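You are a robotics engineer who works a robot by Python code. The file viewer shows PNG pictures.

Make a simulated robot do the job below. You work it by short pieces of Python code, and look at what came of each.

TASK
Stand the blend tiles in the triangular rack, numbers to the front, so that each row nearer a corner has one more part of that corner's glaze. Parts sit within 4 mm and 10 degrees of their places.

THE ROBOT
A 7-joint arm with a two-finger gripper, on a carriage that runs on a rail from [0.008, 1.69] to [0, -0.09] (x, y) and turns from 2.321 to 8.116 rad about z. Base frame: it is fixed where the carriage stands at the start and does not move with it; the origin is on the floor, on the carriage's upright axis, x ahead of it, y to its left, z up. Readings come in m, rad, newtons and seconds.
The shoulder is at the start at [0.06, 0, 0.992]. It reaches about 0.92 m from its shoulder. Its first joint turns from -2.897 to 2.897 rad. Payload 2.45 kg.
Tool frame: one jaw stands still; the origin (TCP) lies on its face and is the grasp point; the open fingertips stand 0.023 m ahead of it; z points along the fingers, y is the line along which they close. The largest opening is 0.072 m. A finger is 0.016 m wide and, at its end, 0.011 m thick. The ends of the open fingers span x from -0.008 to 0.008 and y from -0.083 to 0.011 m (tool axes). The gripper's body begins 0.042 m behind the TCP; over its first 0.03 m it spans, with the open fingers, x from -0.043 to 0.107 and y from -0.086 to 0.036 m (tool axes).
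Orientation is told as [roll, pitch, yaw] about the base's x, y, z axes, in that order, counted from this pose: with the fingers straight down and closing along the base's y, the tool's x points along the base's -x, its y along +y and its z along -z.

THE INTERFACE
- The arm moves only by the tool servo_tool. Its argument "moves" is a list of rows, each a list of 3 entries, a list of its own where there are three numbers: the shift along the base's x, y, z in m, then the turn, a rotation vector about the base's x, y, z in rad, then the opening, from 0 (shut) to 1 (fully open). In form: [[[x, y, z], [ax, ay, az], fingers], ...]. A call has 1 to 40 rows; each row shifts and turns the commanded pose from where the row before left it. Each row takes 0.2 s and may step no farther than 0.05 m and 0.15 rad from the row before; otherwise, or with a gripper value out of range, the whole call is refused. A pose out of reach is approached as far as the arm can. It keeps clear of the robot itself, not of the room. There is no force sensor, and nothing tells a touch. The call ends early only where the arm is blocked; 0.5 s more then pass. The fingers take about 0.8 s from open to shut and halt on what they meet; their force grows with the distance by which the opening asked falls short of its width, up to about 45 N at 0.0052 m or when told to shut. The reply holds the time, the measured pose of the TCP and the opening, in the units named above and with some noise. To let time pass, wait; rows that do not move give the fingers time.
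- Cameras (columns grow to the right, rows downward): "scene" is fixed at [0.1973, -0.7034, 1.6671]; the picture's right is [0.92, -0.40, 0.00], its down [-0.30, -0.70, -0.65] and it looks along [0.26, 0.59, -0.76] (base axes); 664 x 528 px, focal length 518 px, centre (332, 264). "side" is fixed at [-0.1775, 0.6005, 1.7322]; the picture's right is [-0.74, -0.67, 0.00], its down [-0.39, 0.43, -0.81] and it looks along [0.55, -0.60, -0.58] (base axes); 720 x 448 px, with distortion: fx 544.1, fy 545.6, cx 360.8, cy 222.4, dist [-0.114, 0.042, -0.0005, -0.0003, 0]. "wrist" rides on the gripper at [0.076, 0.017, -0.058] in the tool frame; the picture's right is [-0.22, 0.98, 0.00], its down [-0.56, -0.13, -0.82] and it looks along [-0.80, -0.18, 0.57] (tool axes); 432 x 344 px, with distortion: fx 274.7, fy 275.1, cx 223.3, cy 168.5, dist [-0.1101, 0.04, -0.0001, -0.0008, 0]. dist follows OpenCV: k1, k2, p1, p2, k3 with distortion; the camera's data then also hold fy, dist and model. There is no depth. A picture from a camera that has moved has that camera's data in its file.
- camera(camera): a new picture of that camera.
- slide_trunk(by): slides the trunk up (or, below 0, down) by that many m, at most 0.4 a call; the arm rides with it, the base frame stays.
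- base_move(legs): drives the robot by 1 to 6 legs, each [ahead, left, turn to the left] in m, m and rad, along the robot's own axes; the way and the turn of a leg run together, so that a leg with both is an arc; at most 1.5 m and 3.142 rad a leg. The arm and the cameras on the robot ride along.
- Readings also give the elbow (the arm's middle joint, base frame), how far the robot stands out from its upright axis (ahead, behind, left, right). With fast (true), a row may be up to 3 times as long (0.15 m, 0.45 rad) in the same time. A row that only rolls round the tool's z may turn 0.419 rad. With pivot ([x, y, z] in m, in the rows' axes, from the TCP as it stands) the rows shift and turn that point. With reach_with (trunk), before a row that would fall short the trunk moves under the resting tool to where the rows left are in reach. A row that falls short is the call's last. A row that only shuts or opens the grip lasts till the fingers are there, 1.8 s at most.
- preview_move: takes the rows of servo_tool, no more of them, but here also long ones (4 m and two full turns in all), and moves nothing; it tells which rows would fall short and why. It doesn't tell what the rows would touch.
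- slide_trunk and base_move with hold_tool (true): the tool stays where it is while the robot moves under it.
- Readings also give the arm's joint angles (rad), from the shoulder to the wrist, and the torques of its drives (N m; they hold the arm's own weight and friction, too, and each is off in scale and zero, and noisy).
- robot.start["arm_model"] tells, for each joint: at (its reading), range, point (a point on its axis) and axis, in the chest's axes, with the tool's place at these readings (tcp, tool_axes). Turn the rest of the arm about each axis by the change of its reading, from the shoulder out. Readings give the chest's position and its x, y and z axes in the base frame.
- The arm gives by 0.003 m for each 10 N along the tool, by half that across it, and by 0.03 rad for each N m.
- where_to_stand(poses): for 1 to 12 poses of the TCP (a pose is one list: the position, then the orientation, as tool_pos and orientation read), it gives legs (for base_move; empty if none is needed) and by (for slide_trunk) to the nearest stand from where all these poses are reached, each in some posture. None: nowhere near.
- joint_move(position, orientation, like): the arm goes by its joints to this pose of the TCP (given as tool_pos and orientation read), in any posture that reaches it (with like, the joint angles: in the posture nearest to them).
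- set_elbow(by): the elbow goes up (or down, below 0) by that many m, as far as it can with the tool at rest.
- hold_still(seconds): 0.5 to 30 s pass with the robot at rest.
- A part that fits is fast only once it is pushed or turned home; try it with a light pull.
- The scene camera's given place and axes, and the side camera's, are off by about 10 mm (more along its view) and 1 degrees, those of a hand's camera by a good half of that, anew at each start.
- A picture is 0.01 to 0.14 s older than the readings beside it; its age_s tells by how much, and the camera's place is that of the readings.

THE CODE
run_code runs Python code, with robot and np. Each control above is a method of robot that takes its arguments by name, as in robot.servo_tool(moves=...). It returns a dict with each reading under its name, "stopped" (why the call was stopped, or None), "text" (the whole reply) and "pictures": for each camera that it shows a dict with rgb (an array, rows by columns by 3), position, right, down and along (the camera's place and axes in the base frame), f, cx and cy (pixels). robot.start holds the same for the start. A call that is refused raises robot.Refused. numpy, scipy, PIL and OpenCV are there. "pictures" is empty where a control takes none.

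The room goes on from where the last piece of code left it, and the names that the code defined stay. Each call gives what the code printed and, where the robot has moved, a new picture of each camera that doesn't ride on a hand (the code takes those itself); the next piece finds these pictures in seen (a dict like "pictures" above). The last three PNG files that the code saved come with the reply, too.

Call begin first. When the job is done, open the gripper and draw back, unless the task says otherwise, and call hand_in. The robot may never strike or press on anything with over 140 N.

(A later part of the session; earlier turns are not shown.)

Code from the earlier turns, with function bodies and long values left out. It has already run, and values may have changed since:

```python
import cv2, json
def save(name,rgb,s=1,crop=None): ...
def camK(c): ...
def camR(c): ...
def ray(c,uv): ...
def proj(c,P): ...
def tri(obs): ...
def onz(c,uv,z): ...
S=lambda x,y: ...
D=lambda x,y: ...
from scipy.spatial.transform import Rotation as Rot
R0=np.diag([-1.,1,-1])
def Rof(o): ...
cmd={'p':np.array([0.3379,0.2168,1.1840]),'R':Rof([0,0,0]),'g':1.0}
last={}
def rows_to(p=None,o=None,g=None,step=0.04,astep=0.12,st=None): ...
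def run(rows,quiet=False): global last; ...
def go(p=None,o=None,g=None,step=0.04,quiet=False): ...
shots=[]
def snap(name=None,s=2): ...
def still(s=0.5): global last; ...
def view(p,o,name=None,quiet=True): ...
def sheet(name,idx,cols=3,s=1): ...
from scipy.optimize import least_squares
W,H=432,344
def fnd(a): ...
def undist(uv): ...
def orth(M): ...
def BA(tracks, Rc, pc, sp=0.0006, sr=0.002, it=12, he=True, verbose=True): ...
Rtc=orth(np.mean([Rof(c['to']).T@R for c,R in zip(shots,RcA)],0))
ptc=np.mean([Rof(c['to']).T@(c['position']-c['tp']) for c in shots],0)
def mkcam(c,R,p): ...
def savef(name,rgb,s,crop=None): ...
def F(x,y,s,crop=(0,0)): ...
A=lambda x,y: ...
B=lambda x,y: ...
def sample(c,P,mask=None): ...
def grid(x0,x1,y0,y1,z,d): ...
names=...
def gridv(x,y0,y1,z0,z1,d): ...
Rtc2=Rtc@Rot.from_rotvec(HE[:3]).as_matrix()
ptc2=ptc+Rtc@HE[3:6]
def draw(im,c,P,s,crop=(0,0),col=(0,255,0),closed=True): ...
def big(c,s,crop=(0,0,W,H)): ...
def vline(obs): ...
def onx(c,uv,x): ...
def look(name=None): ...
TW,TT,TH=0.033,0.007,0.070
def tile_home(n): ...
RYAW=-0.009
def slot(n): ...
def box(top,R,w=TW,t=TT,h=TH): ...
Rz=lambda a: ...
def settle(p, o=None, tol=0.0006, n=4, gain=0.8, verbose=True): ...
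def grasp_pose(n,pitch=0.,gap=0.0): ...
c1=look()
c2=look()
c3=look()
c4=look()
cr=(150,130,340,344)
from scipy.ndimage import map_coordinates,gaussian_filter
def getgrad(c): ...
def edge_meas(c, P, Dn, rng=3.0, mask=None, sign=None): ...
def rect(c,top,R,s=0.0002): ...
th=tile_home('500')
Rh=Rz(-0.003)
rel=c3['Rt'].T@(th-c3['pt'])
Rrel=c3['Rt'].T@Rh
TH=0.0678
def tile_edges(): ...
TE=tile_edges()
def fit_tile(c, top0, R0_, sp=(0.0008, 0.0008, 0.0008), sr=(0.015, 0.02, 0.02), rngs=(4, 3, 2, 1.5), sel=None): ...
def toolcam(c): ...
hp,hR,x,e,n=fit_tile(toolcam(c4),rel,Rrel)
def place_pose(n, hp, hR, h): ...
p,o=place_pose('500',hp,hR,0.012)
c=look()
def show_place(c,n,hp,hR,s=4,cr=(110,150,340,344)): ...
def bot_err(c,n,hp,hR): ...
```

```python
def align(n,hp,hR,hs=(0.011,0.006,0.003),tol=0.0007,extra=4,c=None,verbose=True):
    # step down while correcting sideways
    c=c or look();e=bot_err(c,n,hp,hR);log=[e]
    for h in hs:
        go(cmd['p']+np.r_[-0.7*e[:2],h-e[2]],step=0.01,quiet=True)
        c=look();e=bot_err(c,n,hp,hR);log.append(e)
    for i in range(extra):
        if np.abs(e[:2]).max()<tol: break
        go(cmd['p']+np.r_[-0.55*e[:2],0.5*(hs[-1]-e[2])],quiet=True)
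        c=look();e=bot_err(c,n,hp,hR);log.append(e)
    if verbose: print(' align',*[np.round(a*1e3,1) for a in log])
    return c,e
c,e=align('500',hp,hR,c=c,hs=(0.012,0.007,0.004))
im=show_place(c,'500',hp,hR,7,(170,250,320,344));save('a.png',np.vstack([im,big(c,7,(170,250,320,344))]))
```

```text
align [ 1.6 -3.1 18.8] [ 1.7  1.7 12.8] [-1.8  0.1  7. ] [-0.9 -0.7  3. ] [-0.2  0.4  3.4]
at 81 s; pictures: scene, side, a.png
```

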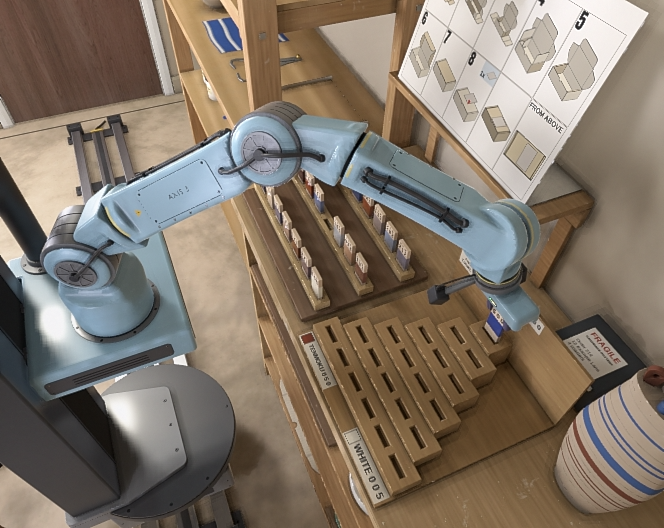

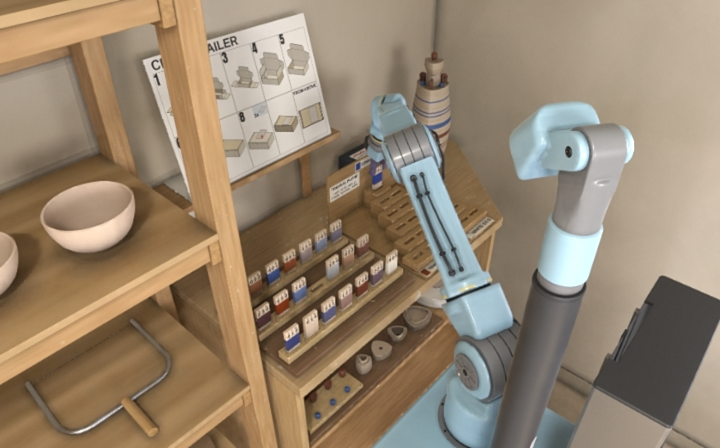

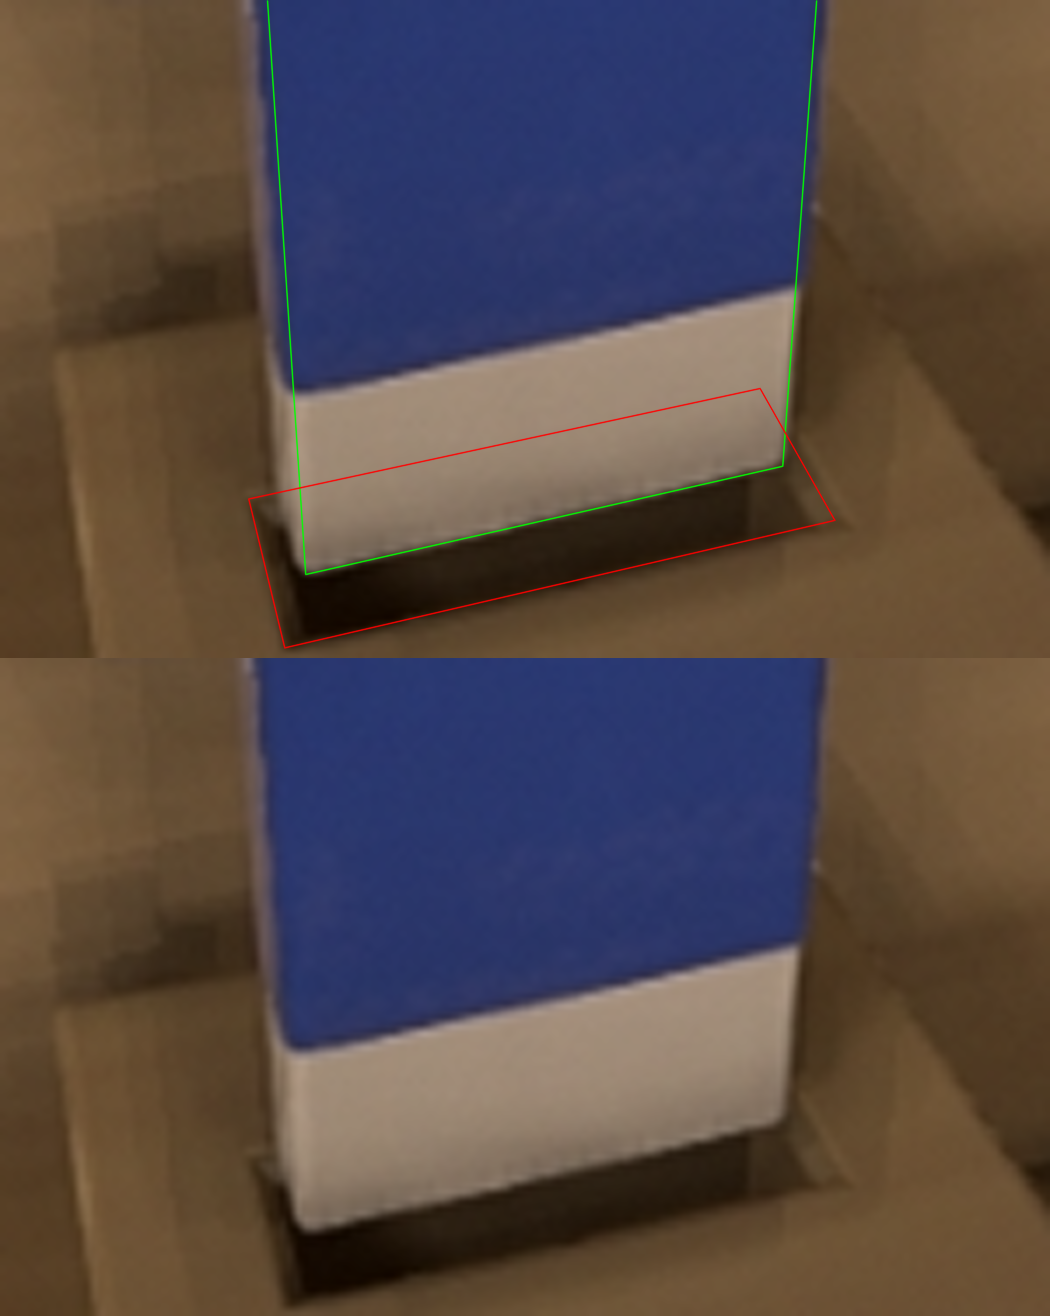

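```python
def slip(ca,cb,hp,hR):
    # shift of the printed face in the hand camera, mm (right, down)
    G=gridv(-TT/2,-0.013,0.013,-0.026,-0.001,0.0002)@hR.T+hp
    a=sample(toolcam(ca),G)[0].mean(2);G2=gridv(-TT/2,-0.018,0.018,-0.031,0.004,0.0002)@hR.T+hp;b=sample(toolcam(cb),G2)[0].mean(2)
    m=cv2.matchTemplate(b,a,cv2.TM_CCOEFF_NORMED);k=np.unravel_index(m.argmax(),m.shape)
    return np.array([k[1]-25,k[0]-25])*0.2,round(float(m.max()),2)
c0=c;ims=[]
for h in(-0.003,-0.008,-0.012):
    go(cmd['p']+[0,0,h-e[2]],step=0.003,quiet=True)
    c=look();e=bot_err(c,'500',hp,hR);sl=slip(c0,c,hp,hR);print(np.round(e*1e3,1),sl,last['joint torques'])
    ims.append(big(c,3,(170,170,320,344)))
    if np.abs(sl[0]).max()>0.7: break
save('a.png',np.hstack(ims))
```

```text
[0.  0.6 0.3] (array([0., 0.]), 1.0) [-0.03, -25.09, -1.75, -7.8, 0.31, -0.18, 0.08]
[ -0.1   2.3 -10.2] (array([0., 0.]), 1.0) [0.26, -27.49, -2.16, -8.53, 0.31, -0.2, 0.04]
[ -0.4   1.5 -10.9] (array([0., 0.]), 1.0) [-0.84, -26.85, -1.65, -8.51, 0.48, -0.05, 0.11]
at 85 s; pictures: scene, side, a.png
```

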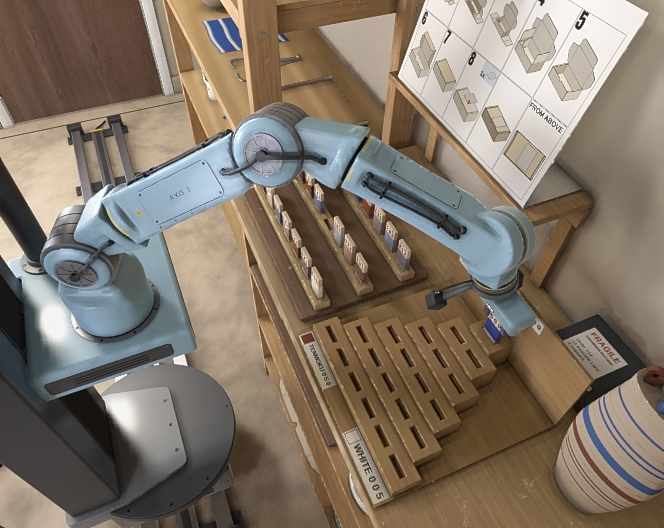

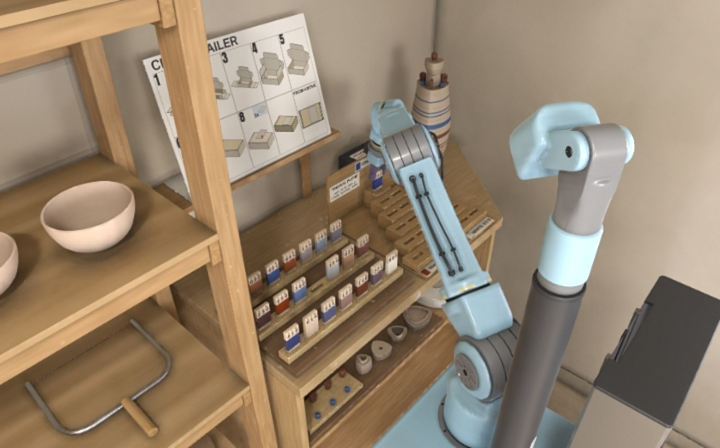

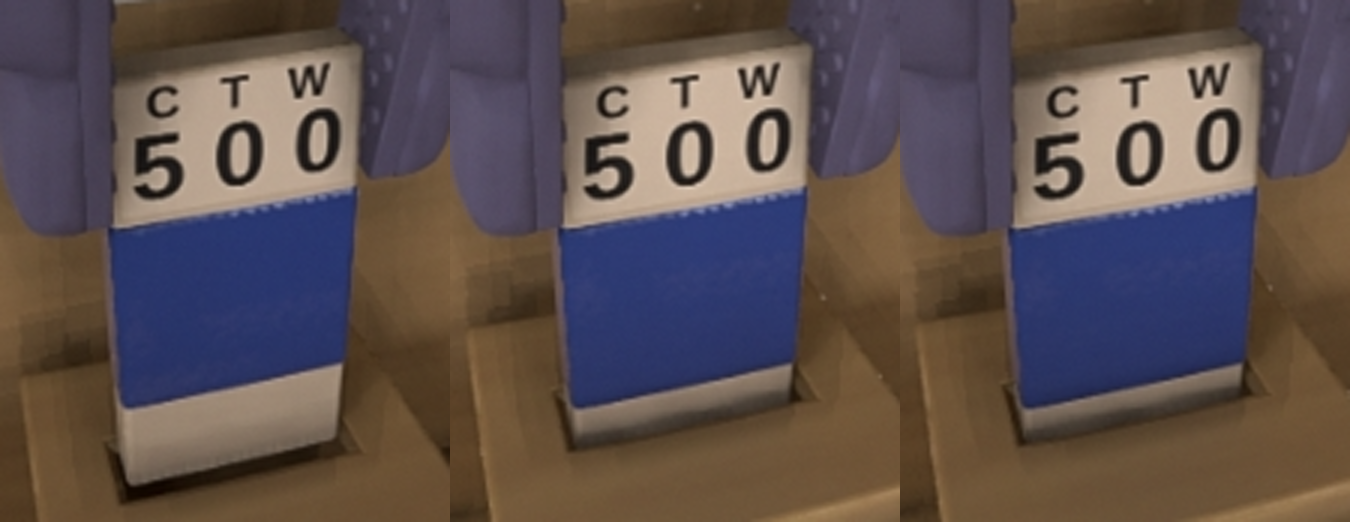

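```python
go(cmd['p']+[0,-0.0005,-0.003],step=0.002,quiet=True)
c=look();e=bot_err(c,'500',hp,hR);print(np.round(e*1e3,1),slip(c0,c,hp,hR),last['joint torques']);ims=[big(c,3,(170,170,320,344))]
go(g=0.535)
c=look();e=bot_err(c,'500',hp,hR);print(np.round(e*1e3,1),slip(c0,c,hp,hR),last['joint torques']);ims.append(big(c,3,(170,170,320,344)))
go(cmd['p']+[0,0.002,0],quiet=True)
c=look();e=bot_err(c,'500',hp,hR);print(np.round(e*1e3,1),slip(c0,c,hp,hR),last['joint torques']);ims.append(big(c,3,(170,170,320,344)))
save('a.png',np.hstack(ims))
```

```text
[ -0.8   0.2 -13. ] (array([0., 0.]), 1.0) [0.01, -24.29, -1.55, -6.9, 0.17, -0.09, 0.04]
t 86.6 pos [0.6443, -0.3652, 0.9686] err mm [-0.2  0.6  0.1] o [-0.007, -0.258, -0.001] w 0.0388  
[ -0.9   0.9 -14.5] (array([ 0.6, -2.2]), 0.99) [0.6, -26.78, -2.7, -8.37, 0.11, -0.33, 0.05]
[ -1.3   2.7 -13.3] (array([ 1.6, -1.4]), 0.98) [0.65, -26.58, -2.42, -8.4, 0.12, -0.3, 0.03]
at 88 s; pictures: scene, side, a.png
```

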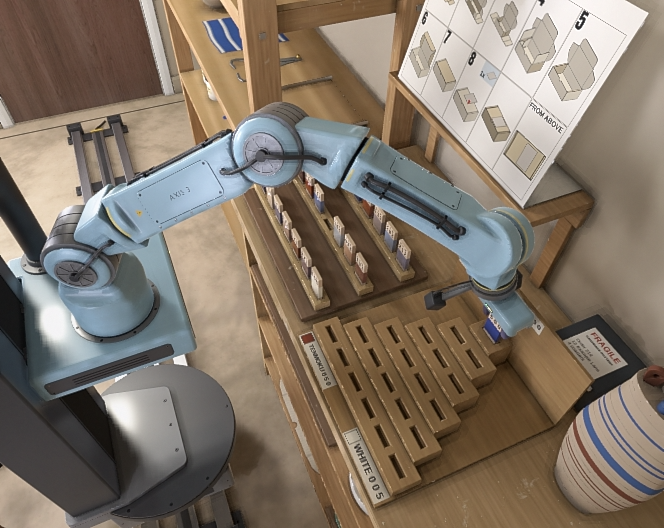

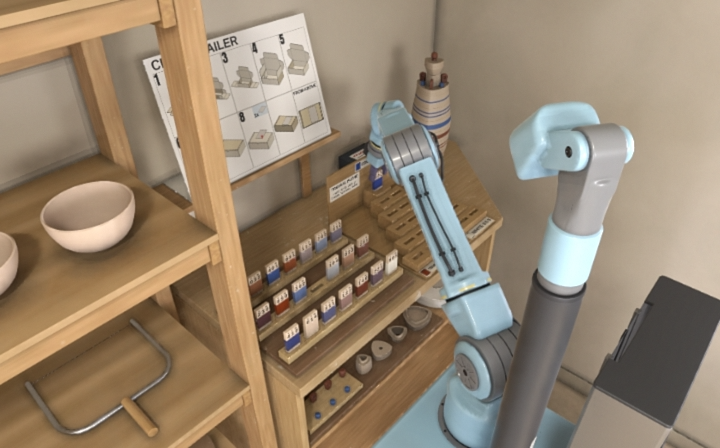

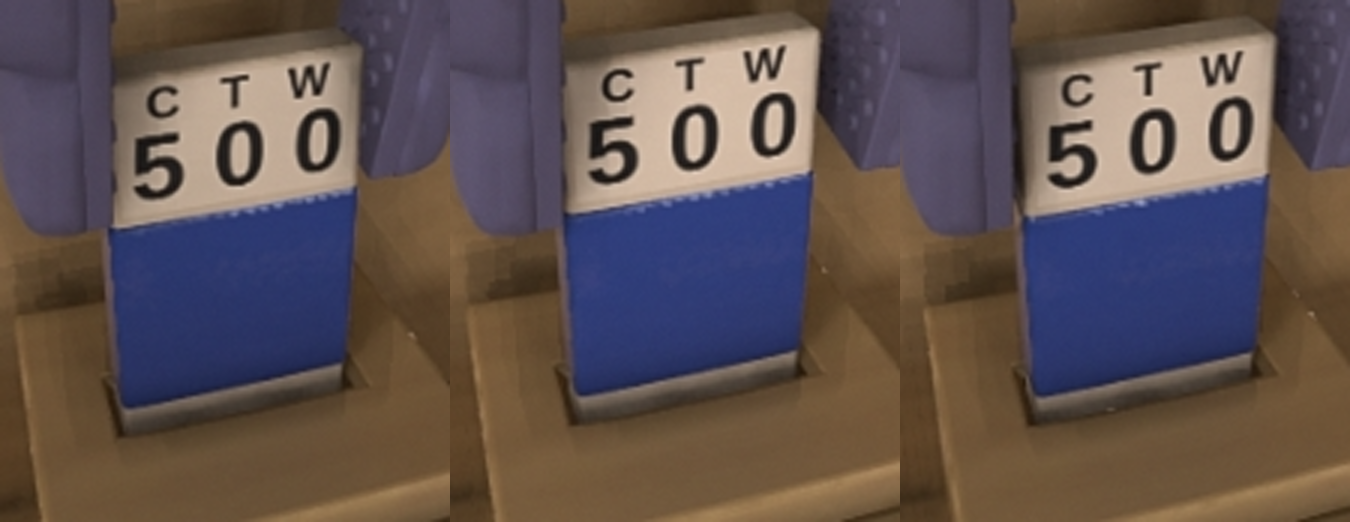

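```python
go(cmd['p']+[0,0,0.03],step=0.01)
go([0.56,-0.345,1.03],[0,0,0])
c=look()
DEPTH=0.012
def fit_standing(c,top0,R0_):
    P,_=TE;sel=P[:,2]>-0.0525
    return fit_tile(c,top0,R0_,sp=(0.002,0.002,0.002),sr=(0.04,0.06,0.04),sel=sel)
t0=slot('500')+[0,0,TH-DEPTH]
t,R,x,e,n=fit_standing(c,t0,Rz(RYAW));print((t-t0)*1e3,x*1e3,e,n)
cr=(130,100,340,300);im=big(c,4,cr)
for P in box(t0,Rz(RYAW),h=TH-DEPTH): draw(im,c,P,4,cr)
save('a.png',im)
```

```text
t 89.2 pos [0.6452, -0.3621, 0.9981] err mm [ 0.7  1.7 -0.4] o [-0.007, -0.258, -0.001] w 0.0388  
t 90.4 pos [0.56, -0.3451, 1.0293] err mm [ 0.  -0.1 -0.7] o [-0.004, -0.001, 0.0] w 0.0388  
[ 2.8132 -1.3577 -3.2154] [ 2.6456 -1.3718 -3.2136 -4.3978 19.9629 -1.1823] 0.16418137004939024 50
at 91 s; pictures: scene, side, a.png
```

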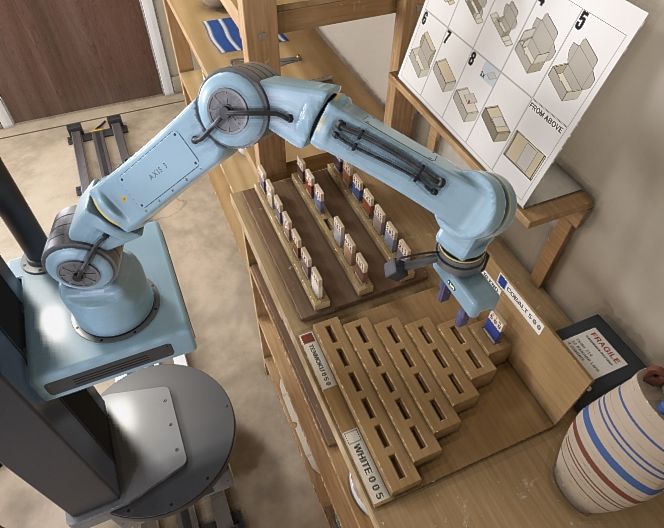

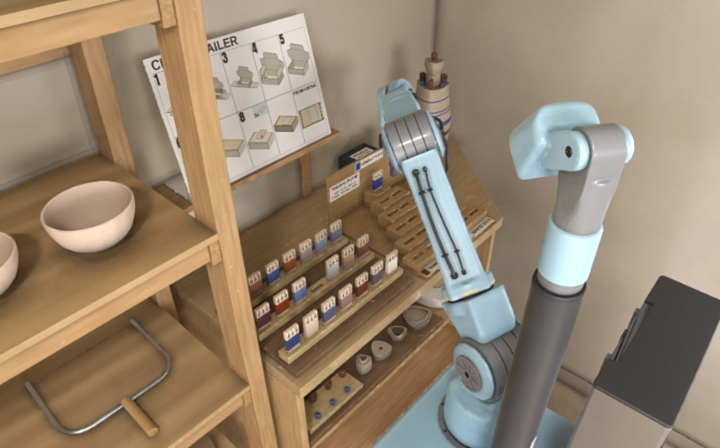

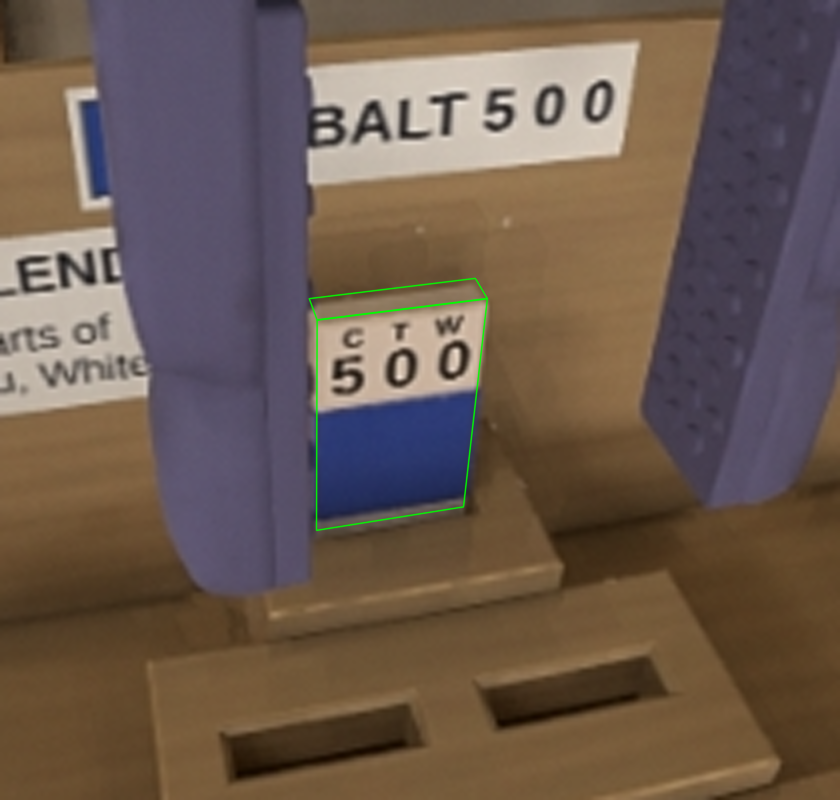

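```python
def mv(p=None,o=None,g=None,step=0.04):
    r=go(p,o,g,step,quiet=True)
    if r['stopped'] or np.linalg.norm(np.array(r['tool_pos'])-cmd['p'])>0.009:
        print(r['text']);raise Exception('move fell short')
    return r
placed={'500':True};pics={}
def hover(n,pitch=0.):
    p,o=grasp_pose(n,pitch,0.0035)
    mv([p[0],p[1],max(1.02,min(cmd['p'][2],1.03))],o,0.545)
    mv(p+[0,0,0.040],step=0.025)
    mv(p+[0,0,0.028],step=0.006)
    c=settle(p+[0,0,0.028],tol=0.001,n=3,gain=0.6)
    return c
def grab(n,pitch=0.):
    p,o=grasp_pose(n,pitch,0.0035)
    mv(cmd['p']+[0,0,-0.028],step=0.007)
    c=look();ca=c
    th=tile_home(n);Rh=Rz(-0.003)
    pg=grasp_pose(n,pitch,0.0006)[0]
    log=[]
    for i in range(4):
        e=pg-c['pt'];log.append(np.round(e*1e3,1))
        if i>0 and abs(e[1])<0.0008 and abs(e[0])<0.002: break
        mv(cmd['p']+e*[0.5,0.7,0.4]);c=look()
    mv(g=0.40);c=look();cb=c
    if not 0.0315<c['gw']<0.0345: raise Exception('width %f'%c['gw'])
    rel=c['Rt'].T@(th-c['pt']);Rrel=c['Rt'].T@Rh;y0=rel[1];rel[1]=-0.0157
    mv(cmd['p']+[0,0,0.03],step=0.006);c=look()
    hp,hR,x,e,k=fit_tile(toolcam(c),rel,Rrel)
    print(n,'grab',*log,'w',c['gw'],'y0 %.1f'%(y0*1e3),'fit',np.round(x*1e3,1),round(e,2),k)
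    pics[n]=[ca,cb,c]
    if e>0.6 or k<55 or np.abs(x[:3]).max()>0.002 or np.abs(x[3:]).max()>0.04: raise Exception('fit')
    return hp,hR
def carry(n,hp,hR):
    p,o=place_pose(n,hp,hR,0.02)
    zt=max(1.04,p[2]+0.04) if n[0] in '012' else 1.06
    mv([cmd['p'][0],cmd['p'][1],zt],step=0.03)
    mv([p[0],p[1],zt],o)
    mv(p,step=0.015)
    c=look()
    s=slip(pics[n][2],c,hp,hR)
    if np.abs(s[0]).max()>0.5 or s[1]<0.85: raise Exception('slip %s'%(s,))
    c,e=align(n,hp,hR,c=c,hs=(0.012,0.007,0.004))
    pics[n].append(c)
    if np.abs(e[:2]).max()>0.0012: raise Exception('not aligned')
    return c,e
def insert(n,hp,hR,c,e):
    c0=c;log=[]
    for i in range(5):
        h=-0.003 if i==0 else max(-0.0112,e[2]-0.007)
        mv(cmd['p']+np.r_[-0.3*e[:2],h-e[2]],step=0.003)
        c=look();e=bot_err(c,n,hp,hR);s=slip(c0,c,hp,hR);log.append(np.round(e*1e3,1))
        if np.abs(s[0]).max()>0.7 or s[1]<0.85: 
            print(*log,s);raise Exception('slip on insertion')
        if e[2]<-0.0098: break
        if i>=2 and e[2]>-0.004: print(*log);raise Exception('not going in')
    else: print(*log);raise Exception('not deep')
    pics[n].append(c)
    mv(g=0.535);c=look();s=slip(c0,c,hp,hR);e=bot_err(c,n,hp,hR)
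    print(' insert',*log,'| released',np.round(e*1e3,1),s)
    run(rows_to(cmd['p']+[0,0.001,0])+rows_to(cmd['p']+[0,0,0.028],step=0.007),quiet=True)
    c=look();pics[n].append(c);placed[n]=True
    mv([cmd['p'][0],cmd['p'][1],1.03])
def strip(n):
    return np.hstack([big(c,1.5,(150,150,310,344)) for c in pics[n]])
mv([0.40,0.05,1.03],[0,-0.26,0])
mv([0.39,0.15,1.02])
p,o=grasp_pose('410',-0.26,0.0035)
mv([0.39,p[1],1.0],o,0.545);c=look('a.png');print(last['text'])
```

```text
t: 95.7
tool_pos: [0.3937, 0.1663, 0.999]
orientation: [0.002, -0.26, -0.002]
gripper_width: 0.0388
joint angles: [-0.805, 0.127, -0.302, 2.29, -0.326, 0.586, 0.503]
joint torques: [0.91, -9.06, 0.3, -6.43, -0.07, -0.29, 0.11]
elbow: [0.1297, 0.0551, 1.3918]
trunk travel left (down, up): [-0.475, 0.115]
robot x, y, heading: [0.0026, -0.0024, -0.0]
stands out: [0.423, 0.228, 1.901, 0.3]
chest position: [-0.0, 0.0003, 0.9925]
chest axes: [[1.0, 0.0, 0.0], [0.0, 1.0, 0.0], [0.0, 0.0, 1.0]]
at 96 s; pictures: scene, side, a.png
```

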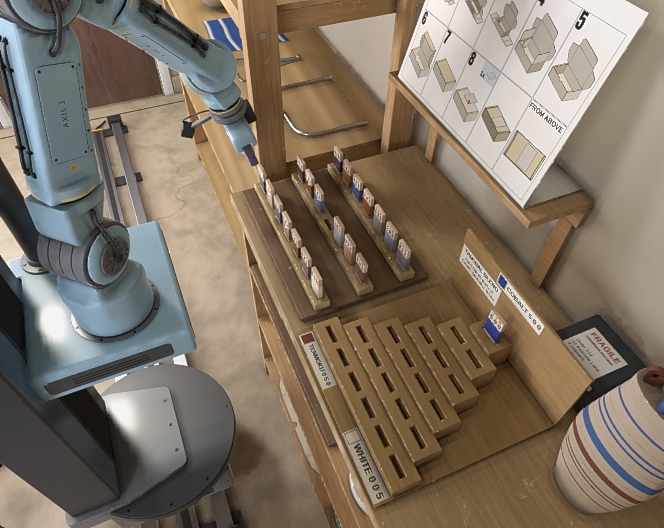

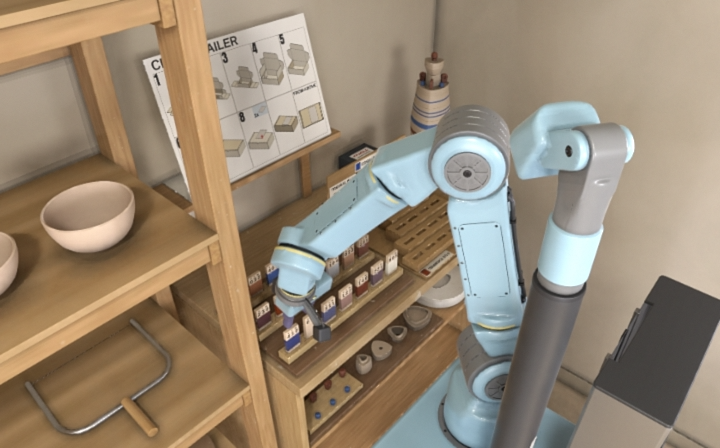

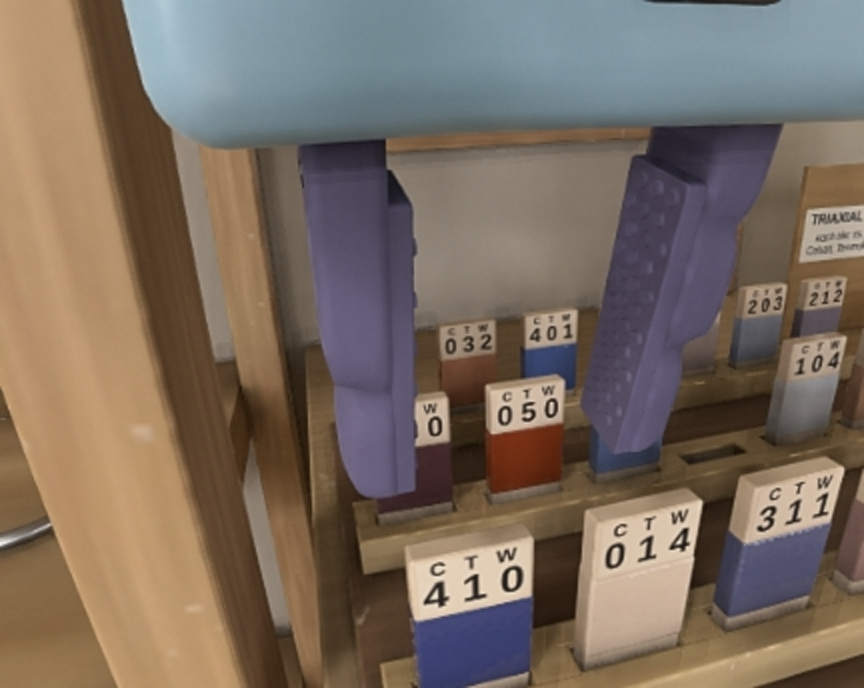

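```python
mv(p+[0,0,0.040],step=0.015)
mv(p+[0,0,0.028],step=0.006)
c=settle(p+[0,0,0.028],tol=0.001,n=3,gain=0.6)
hp,hR=grab('410',-0.26)
save('a.png',np.hstack([strip('410'),cv2.resize(rect(toolcam(pics['410'][2]),hp,hR),(162,291))]),1.5)
```

```text
settle [-0.4  1.3 -0.3];  settle [-0.8  0.1 -0.6];
410 grab [ 0.4 -4.  -0.3] [-1.6 -2.2  1. ] [0.7 0.4 0.1] w 0.0327 y0 -15.6 fit [-0.   0.2 -0.5  0.6 -0.4 -4.1] 0.42 77
at 107 s; pictures: scene, side, a.png
```

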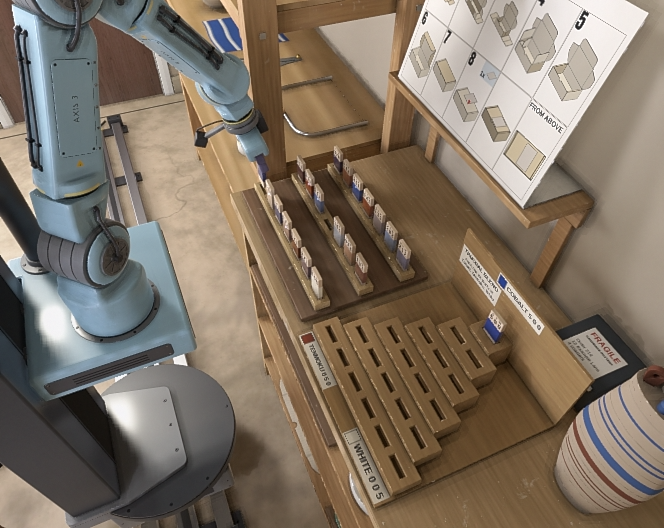

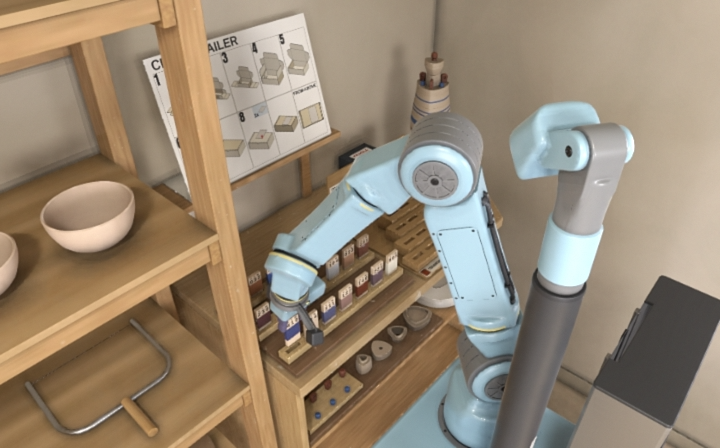

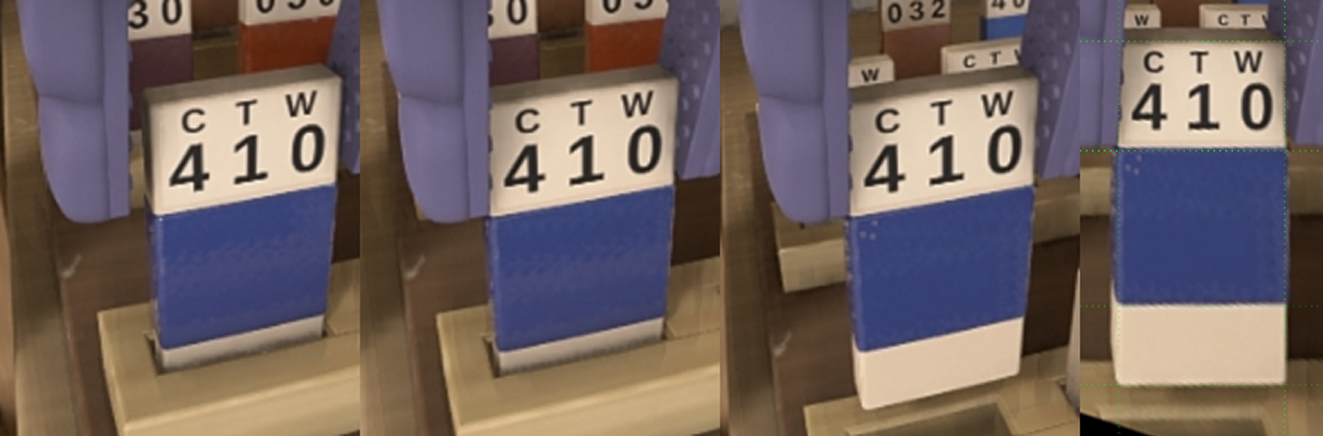

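```python
mv([cmd['p'][0],cmd['p'][1],1.04],step=0.03)
mv([0.41,0.08,1.06])
c,e=carry('410',hp,hR)
save('a.png',show_place(c,'410',hp,hR,5,(130,170,340,344)))
```

```text
align [ 1.4  1.7 19.2] [-0.6 -1.  12.6] [-1.4 -1.4  6.9] [-0.3  0.5  4.6]
at 117 s; pictures: scene, side, a.png
```

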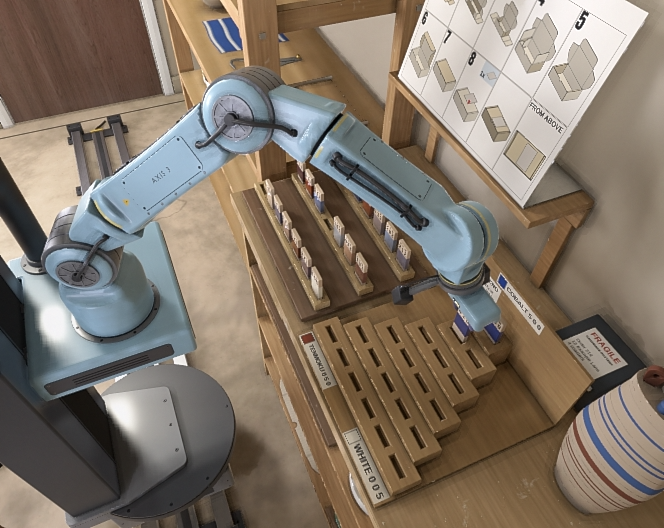

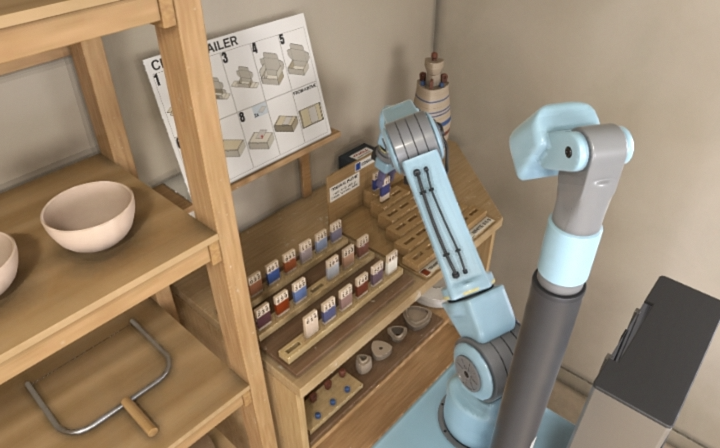

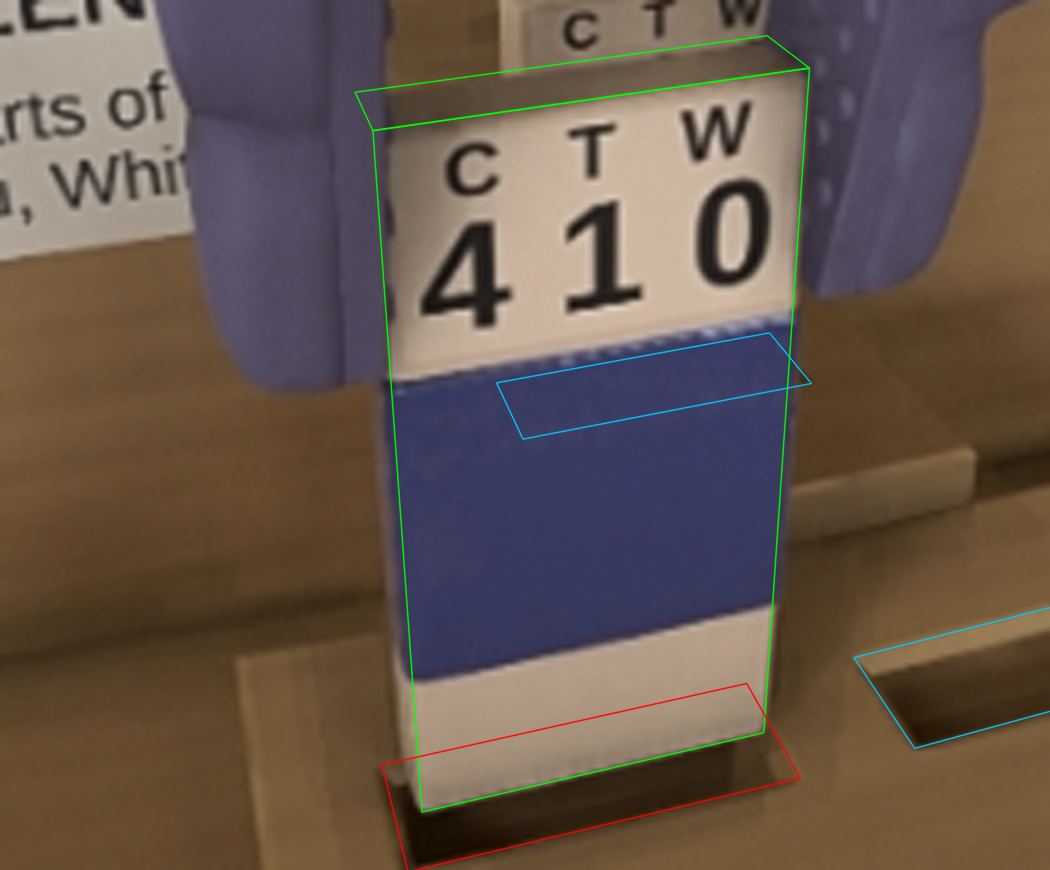

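```python
insert('410',hp,hR,c,e)
save('a.png',strip('410'))
hover('401');hp,hR=grab('401');c,e=carry('401',hp,hR)
save('b.png',show_place(c,'401',hp,hR,4,(60,150,340,344)))
save('c.png',strip('401'))
```

```text
insert [-0.9 -0.1 -3.1] [ -0.8  -0.9 -10.7] | released [  0.5  -0.  -10.8] (array([0.8, 1.4]), 0.95)
  settle [-0.7 -0.2 -0.5];
401 grab [-1.4 -1.6 -1.1] [ 0.2 -1.   0.1] [ 0.2 -1.   0.1] [-0.1  0.3  0.7] w 0.0328 y0 -15.6 fit [ 0.3  0.9  0.1 -1.2 -6.2 -4.2] 0.2 76
 align [ 2.5  0.6 20.3] [ 1.8 -0.7 12.2] [-0.5  1.   7.3] [-1.2 -1.5  3.7] [-0.3 -0.7  5.5] [-0.4 -1.5  3.4] [-0.4 -1.6  3.5] [-0.2  0.3  3.3]
at 150 s; pictures: scene, side, a.png, b.png, c.png
```

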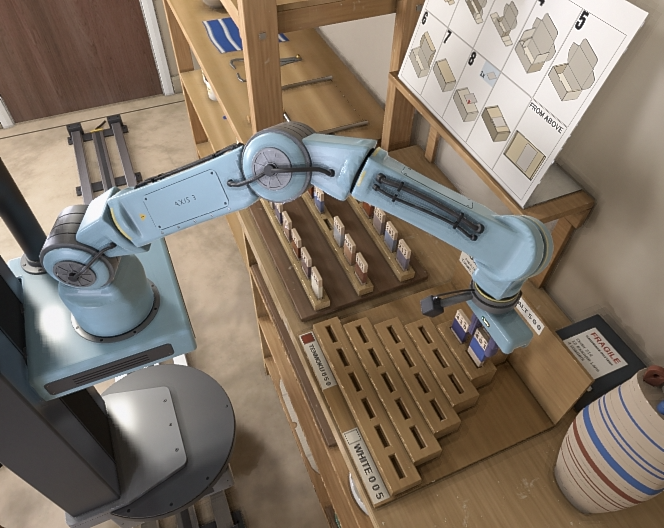

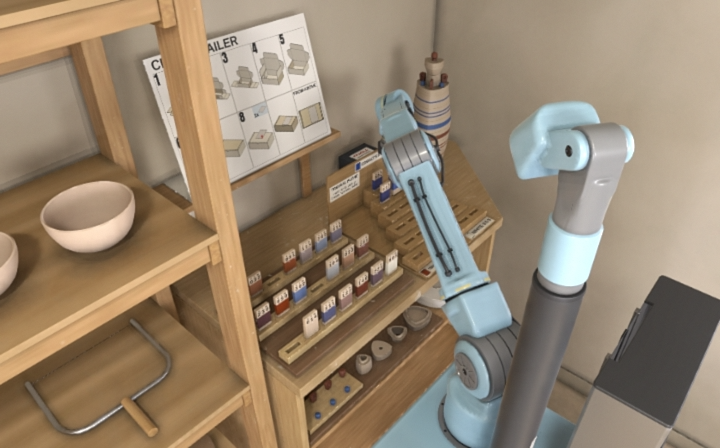

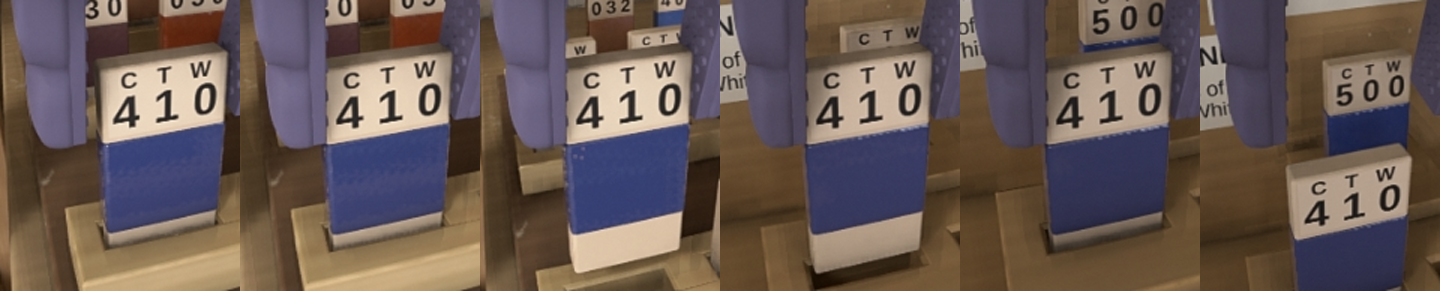

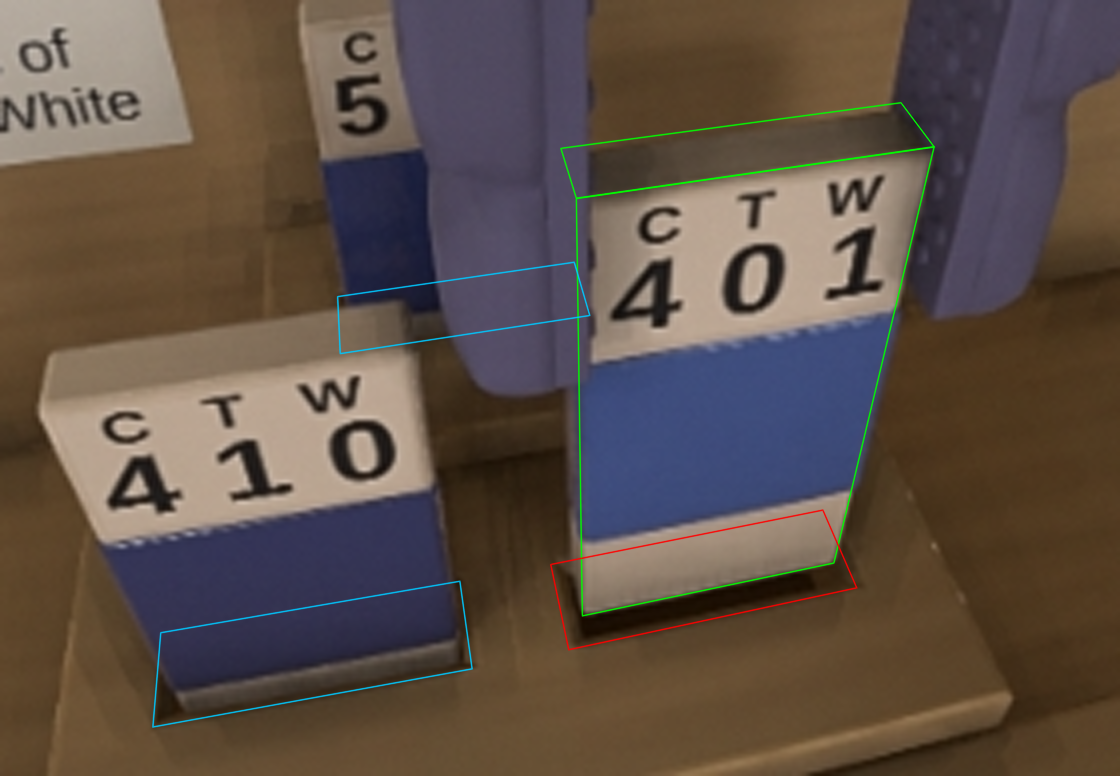

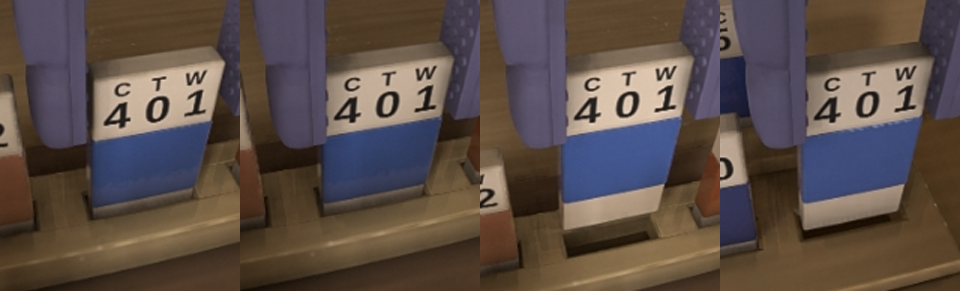

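```python
insert('401',hp,hR,c,e)
save('a.png',strip('401'))
def face_pose(n,gap,phi=0.14):
    t=tile_home(n);R=Rot.from_rotvec([phi,0,0]).as_matrix()@Rz(np.pi/2-0.003)@R0
    return t+[-0.0025-gap,0,-0.009]-0.013*R[:,2],Rot.from_matrix(R@R0.T).as_euler('xyz')
p,o=face_pose('320',0.005);print(p,o)
mv([0.56,-0.1,1.05],[0,0,0])
st={k:np.copy(v) for k,v in cmd.items()};st['g']=0.3
rows=rows_to([0.58,0.05,1.03],o,0.3,st=st)+rows_to(p+[0,0,0.06],st=st)+rows_to(p,st=st)
print(robot.preview_move(moves=rows)['text'])
```

```text
insert [-0.7  1.4 -3.5] [ -1.1   2.3 -10.7] | released [ -0.1   2.7 -10.4] (array([1.2, 1.6]), 0.97)
[0.5922 0.1473 0.9411] [ 0.0004 -0.14    1.5678]
every row is in reach
at 158 s; pictures: scene, side, a.png
```

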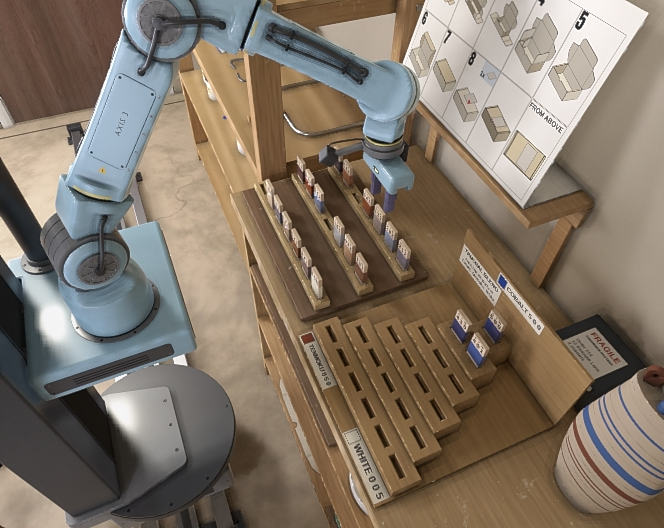

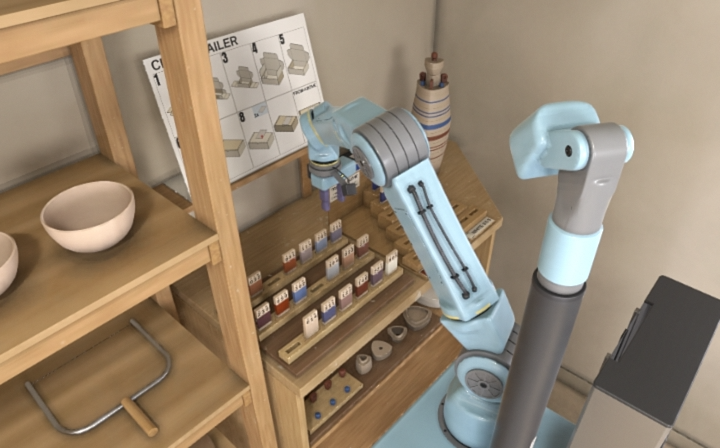

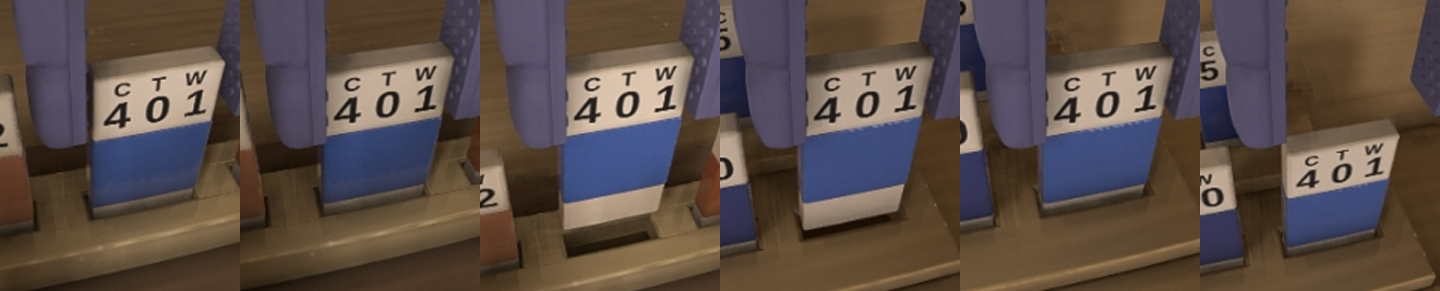

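```python
E=[];Cm=[]
for c in shots[24:]:
    Ra=orth(camR(c)).T@Rtc.T;pp=((c['position']-Ra@ptc)+c['tp'])/2
    E.append((pp-c['cmd']['p'])*1e3);Cm.append(c['cmd']['p']*1e3)
E=np.array(E);Cm=np.array(Cm)
print(E.mean(0),E.std(0))
for i in range(1,len(E)): print(i,'d',np.round(Cm[i]-Cm[i-1],1),'err',np.round(E[i],1))
```

```text
[ 0.3032 -0.3842 -0.0187] [1.2046 0.9269 0.7718]
1 d [ 0.  0. -6.] err [-2.1 -1.5 -0.9]
2 d [ 0.  0. -6.] err [-1.2 -0.4 -0.5]
3 d [ 0.  0. -6.] err [-0.5 -0.2  0.6]
4 d [ 0.  0. -6.] err [-0.6 -0.5 -0.4]
5 d [ 0.  0. -6.] err [-0.7 -0.5  0.4]
6 d [ 0.  0. -6.] err [-1.   0.2  0.9]
7 d [ 0.  0. -6.] err [-0.7 -0.4  0.6]
8 d [ -4.   12.5 -38.2] err [1.8 0.3 0.5]
9 d [-1.4 -0.2 -0.4] err [0.1 0.  0. ]
10 d [1.1 0.1 0.3] err [-0.2 -0.7 -0.8]
11 d [0.5 0.6 0.7] err [-0.3 -0.1  0.3]
12 d [  0.   0. -28.] err [-0.3  1.2 -0.3]
13 d [ 0. -4.  0.] err [-0.9 -0.6  0. ]
14 d [0. 0. 0.] err [-0.9 -0.7 -0. ]
15 d [ 0.  0. 30.] err [ 0.1 -0.2 -1.8]
16 d [ 138.8 -375.6   30.7] err [ 1.5 -3.  -1.3]
17 d [-1.1  2.2 -6.8] err [ 2.8 -0.3 -0.5]
18 d [-1.2 -1.2 -5.8] err [ 0.5 -0.8 -0.5]
19 d [ 1.3 -0.  -3. ] err [ 0.1 -1.5 -1.6]
20 d [0.5 0.4 0.5] err [ 0.3 -0.7 -1.6]
21 d [ 0.   0.  -6.4] err [ 0.5 -0.3  1.7]
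22 d [ 0.   0.  -8.3] err [ 0.3  1.2 -0.5]
23 d [ 0.   0.  -1.8] err [0.2 0.6 0.5]
24 d [ 0.  -0.5 -3. ] err [-0.4 -0.3  1.5]
25 d [0. 0. 0.] err [-0.2  0.3 -0. ]
26 d [0. 2. 0.] err [-0.6  0.   1.2]
27 d [-84.5  18.8  61.5] err [-0.1 -0.3 -0.6]
28 d [-170.   513.9  -30. ] err [ 3.4 -2.5 -1.8]
29 d [ 26.6   0.  -30.2] err [ 0.4 -1.3  0.3]
30 d [-0.3  0.8 -0.2] err [ 1.  -0.9  0.8]
31 d [  0.   0. -28.] err [-0.1  0.3  0.5]
32 d [ 0.2 -2.8 -0.1] err [ 1.6  1.3 -0.7]
33 d [-0.8 -1.5  0.4] err [ 0.2  0.2 -0.1]
34 d [0. 0. 0.] err [ 0.2  0.1 -0.2]
35 d [ 0.  0. 30.] err [-0.8 -1.2  0. ]
36 d [ 182.  -506.6   23.9] err [ 1.3  1.5 -0.8]
37 d [-1.  -1.2 -7.2] err [ 0.3  0.1 -0.2]
38 d [ 0.4  0.7 -5.6] err [-0.9 -1.  -0.3]
39 d [ 1.   1.  -2.9] err [-0.8 -0.1  0.3]
40 d [ 0.1 -0.1 -7.6] err [-1.1 -0.4  0.2]
41 d [ 0.3  0.  -7. ] err [-1.3 -1.4 -0.4]
42 d [0. 0. 0.] err [-0.1 -0.5 -0.5]
43 d [ 0.  1. 28.] err [ 0.3 -1.  -0.2]
44 d [  0.9 404.  -23.3] err [0.7 0.2 0.5]
45 d [  0.   0. -28.] err [ 1.4 -1.3  1.1]
46 d [-0.7 -1.1 -0.4] err [ 0.5 -0.7  0.3]
47 d [ 0.1 -0.7  0. ] err [ 0.4 -0.   0.3]
48 d [ 0.1 -0.7  0. ] err [ 0.6 -0.6 -0.3]
49 d [0. 0. 0.] err [ 0.6 -0.8 -0.3]
50 d [ 0.  0. 30.] err [-0.9  1.1 -0.5]
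51 d [   2.3 -453.5   23.2] err [2.6 0.9 0.2]
52 d [-1.8 -0.4 -8.3] err [ 3.7 -0.1  0.5]
53 d [-1.3  0.5 -5.2] err [2.5 1.2 0.8]
54 d [ 0.3 -0.7 -3.3] err [ 1.5 -0.7  0.5]
55 d [0.7 0.8 0.1] err [ 1.8 -0.7  2.1]
56 d [ 0.1  0.4 -0.7] err [ 1.5 -1.9  0.8]
57 d [0.2 0.8 0.3] err [ 1.2 -2.8  0.6]
58 d [0.2 0.9 0.2] err [ 1.1 -1.8  0.1]
59 d [ 0.1 -0.1 -6.3] err [ 0.8 -0.5 -0.4]
60 d [ 0.2 -0.4 -7. ] err [ 0.3  0.5 -0.5]
61 d [0. 0. 0.] err [ 1.2  0.9 -0.2]
62 d [ 0.  1. 28.] err [-0.7 -0.1  0.5]
at 158 s; pictures: none, as the robot has not moved
```

```python
class Track:
    def __init__(s): s.f=None
    def see(s,c):
        e=c['pt']-cmd['p'];s.f=0.7*e if s.f is None else 0.5*s.f+0.5*e;return c
    def to(s,p,step=0.006,k=0.6):
        b=np.zeros(3) if s.f is None else k*s.f*[1,1,0.5]
        mv(np.array(p)-b,step=step);return s.see(look())
mv([0.57,0.03,1.03],o,0.3)
mv([p[0],0.11,1.01],step=0.02)
c=look()
im=big(c,3)
for n in('320','032','230'):
    for P in box(tile_home(n),Rz(-0.003),h=0.056): draw(im,c,P,3)
save('a.png',im);print(last['text'])
```

```text
t: 163.5
tool_pos: [0.59, 0.1089, 1.0115]
orientation: [-0.001, -0.138, 1.561]
gripper_width: 0.0217
joint angles: [-0.253, 0.532, -0.143, 1.576, -0.089, 1.213, -1.89]
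joint torques: [0.78, -21.08, -0.07, -8.22, 0.12, -0.18, 0.03]
elbow: [0.292, 0.0566, 1.3241]
trunk travel left (down, up): [-0.475, 0.115]
robot x, y, heading: [0.0026, -0.0024, -0.0]
stands out: [0.668, 0.228, 1.901, 0.3]
chest position: [0.0, 0.0003, 0.9923]
chest axes: [[1.0, 0.0, 0.0], [0.0, 1.0, 0.0], [0.0, 0.0, 1.0]]
at 163 s; pictures: scene, side, a.png
```

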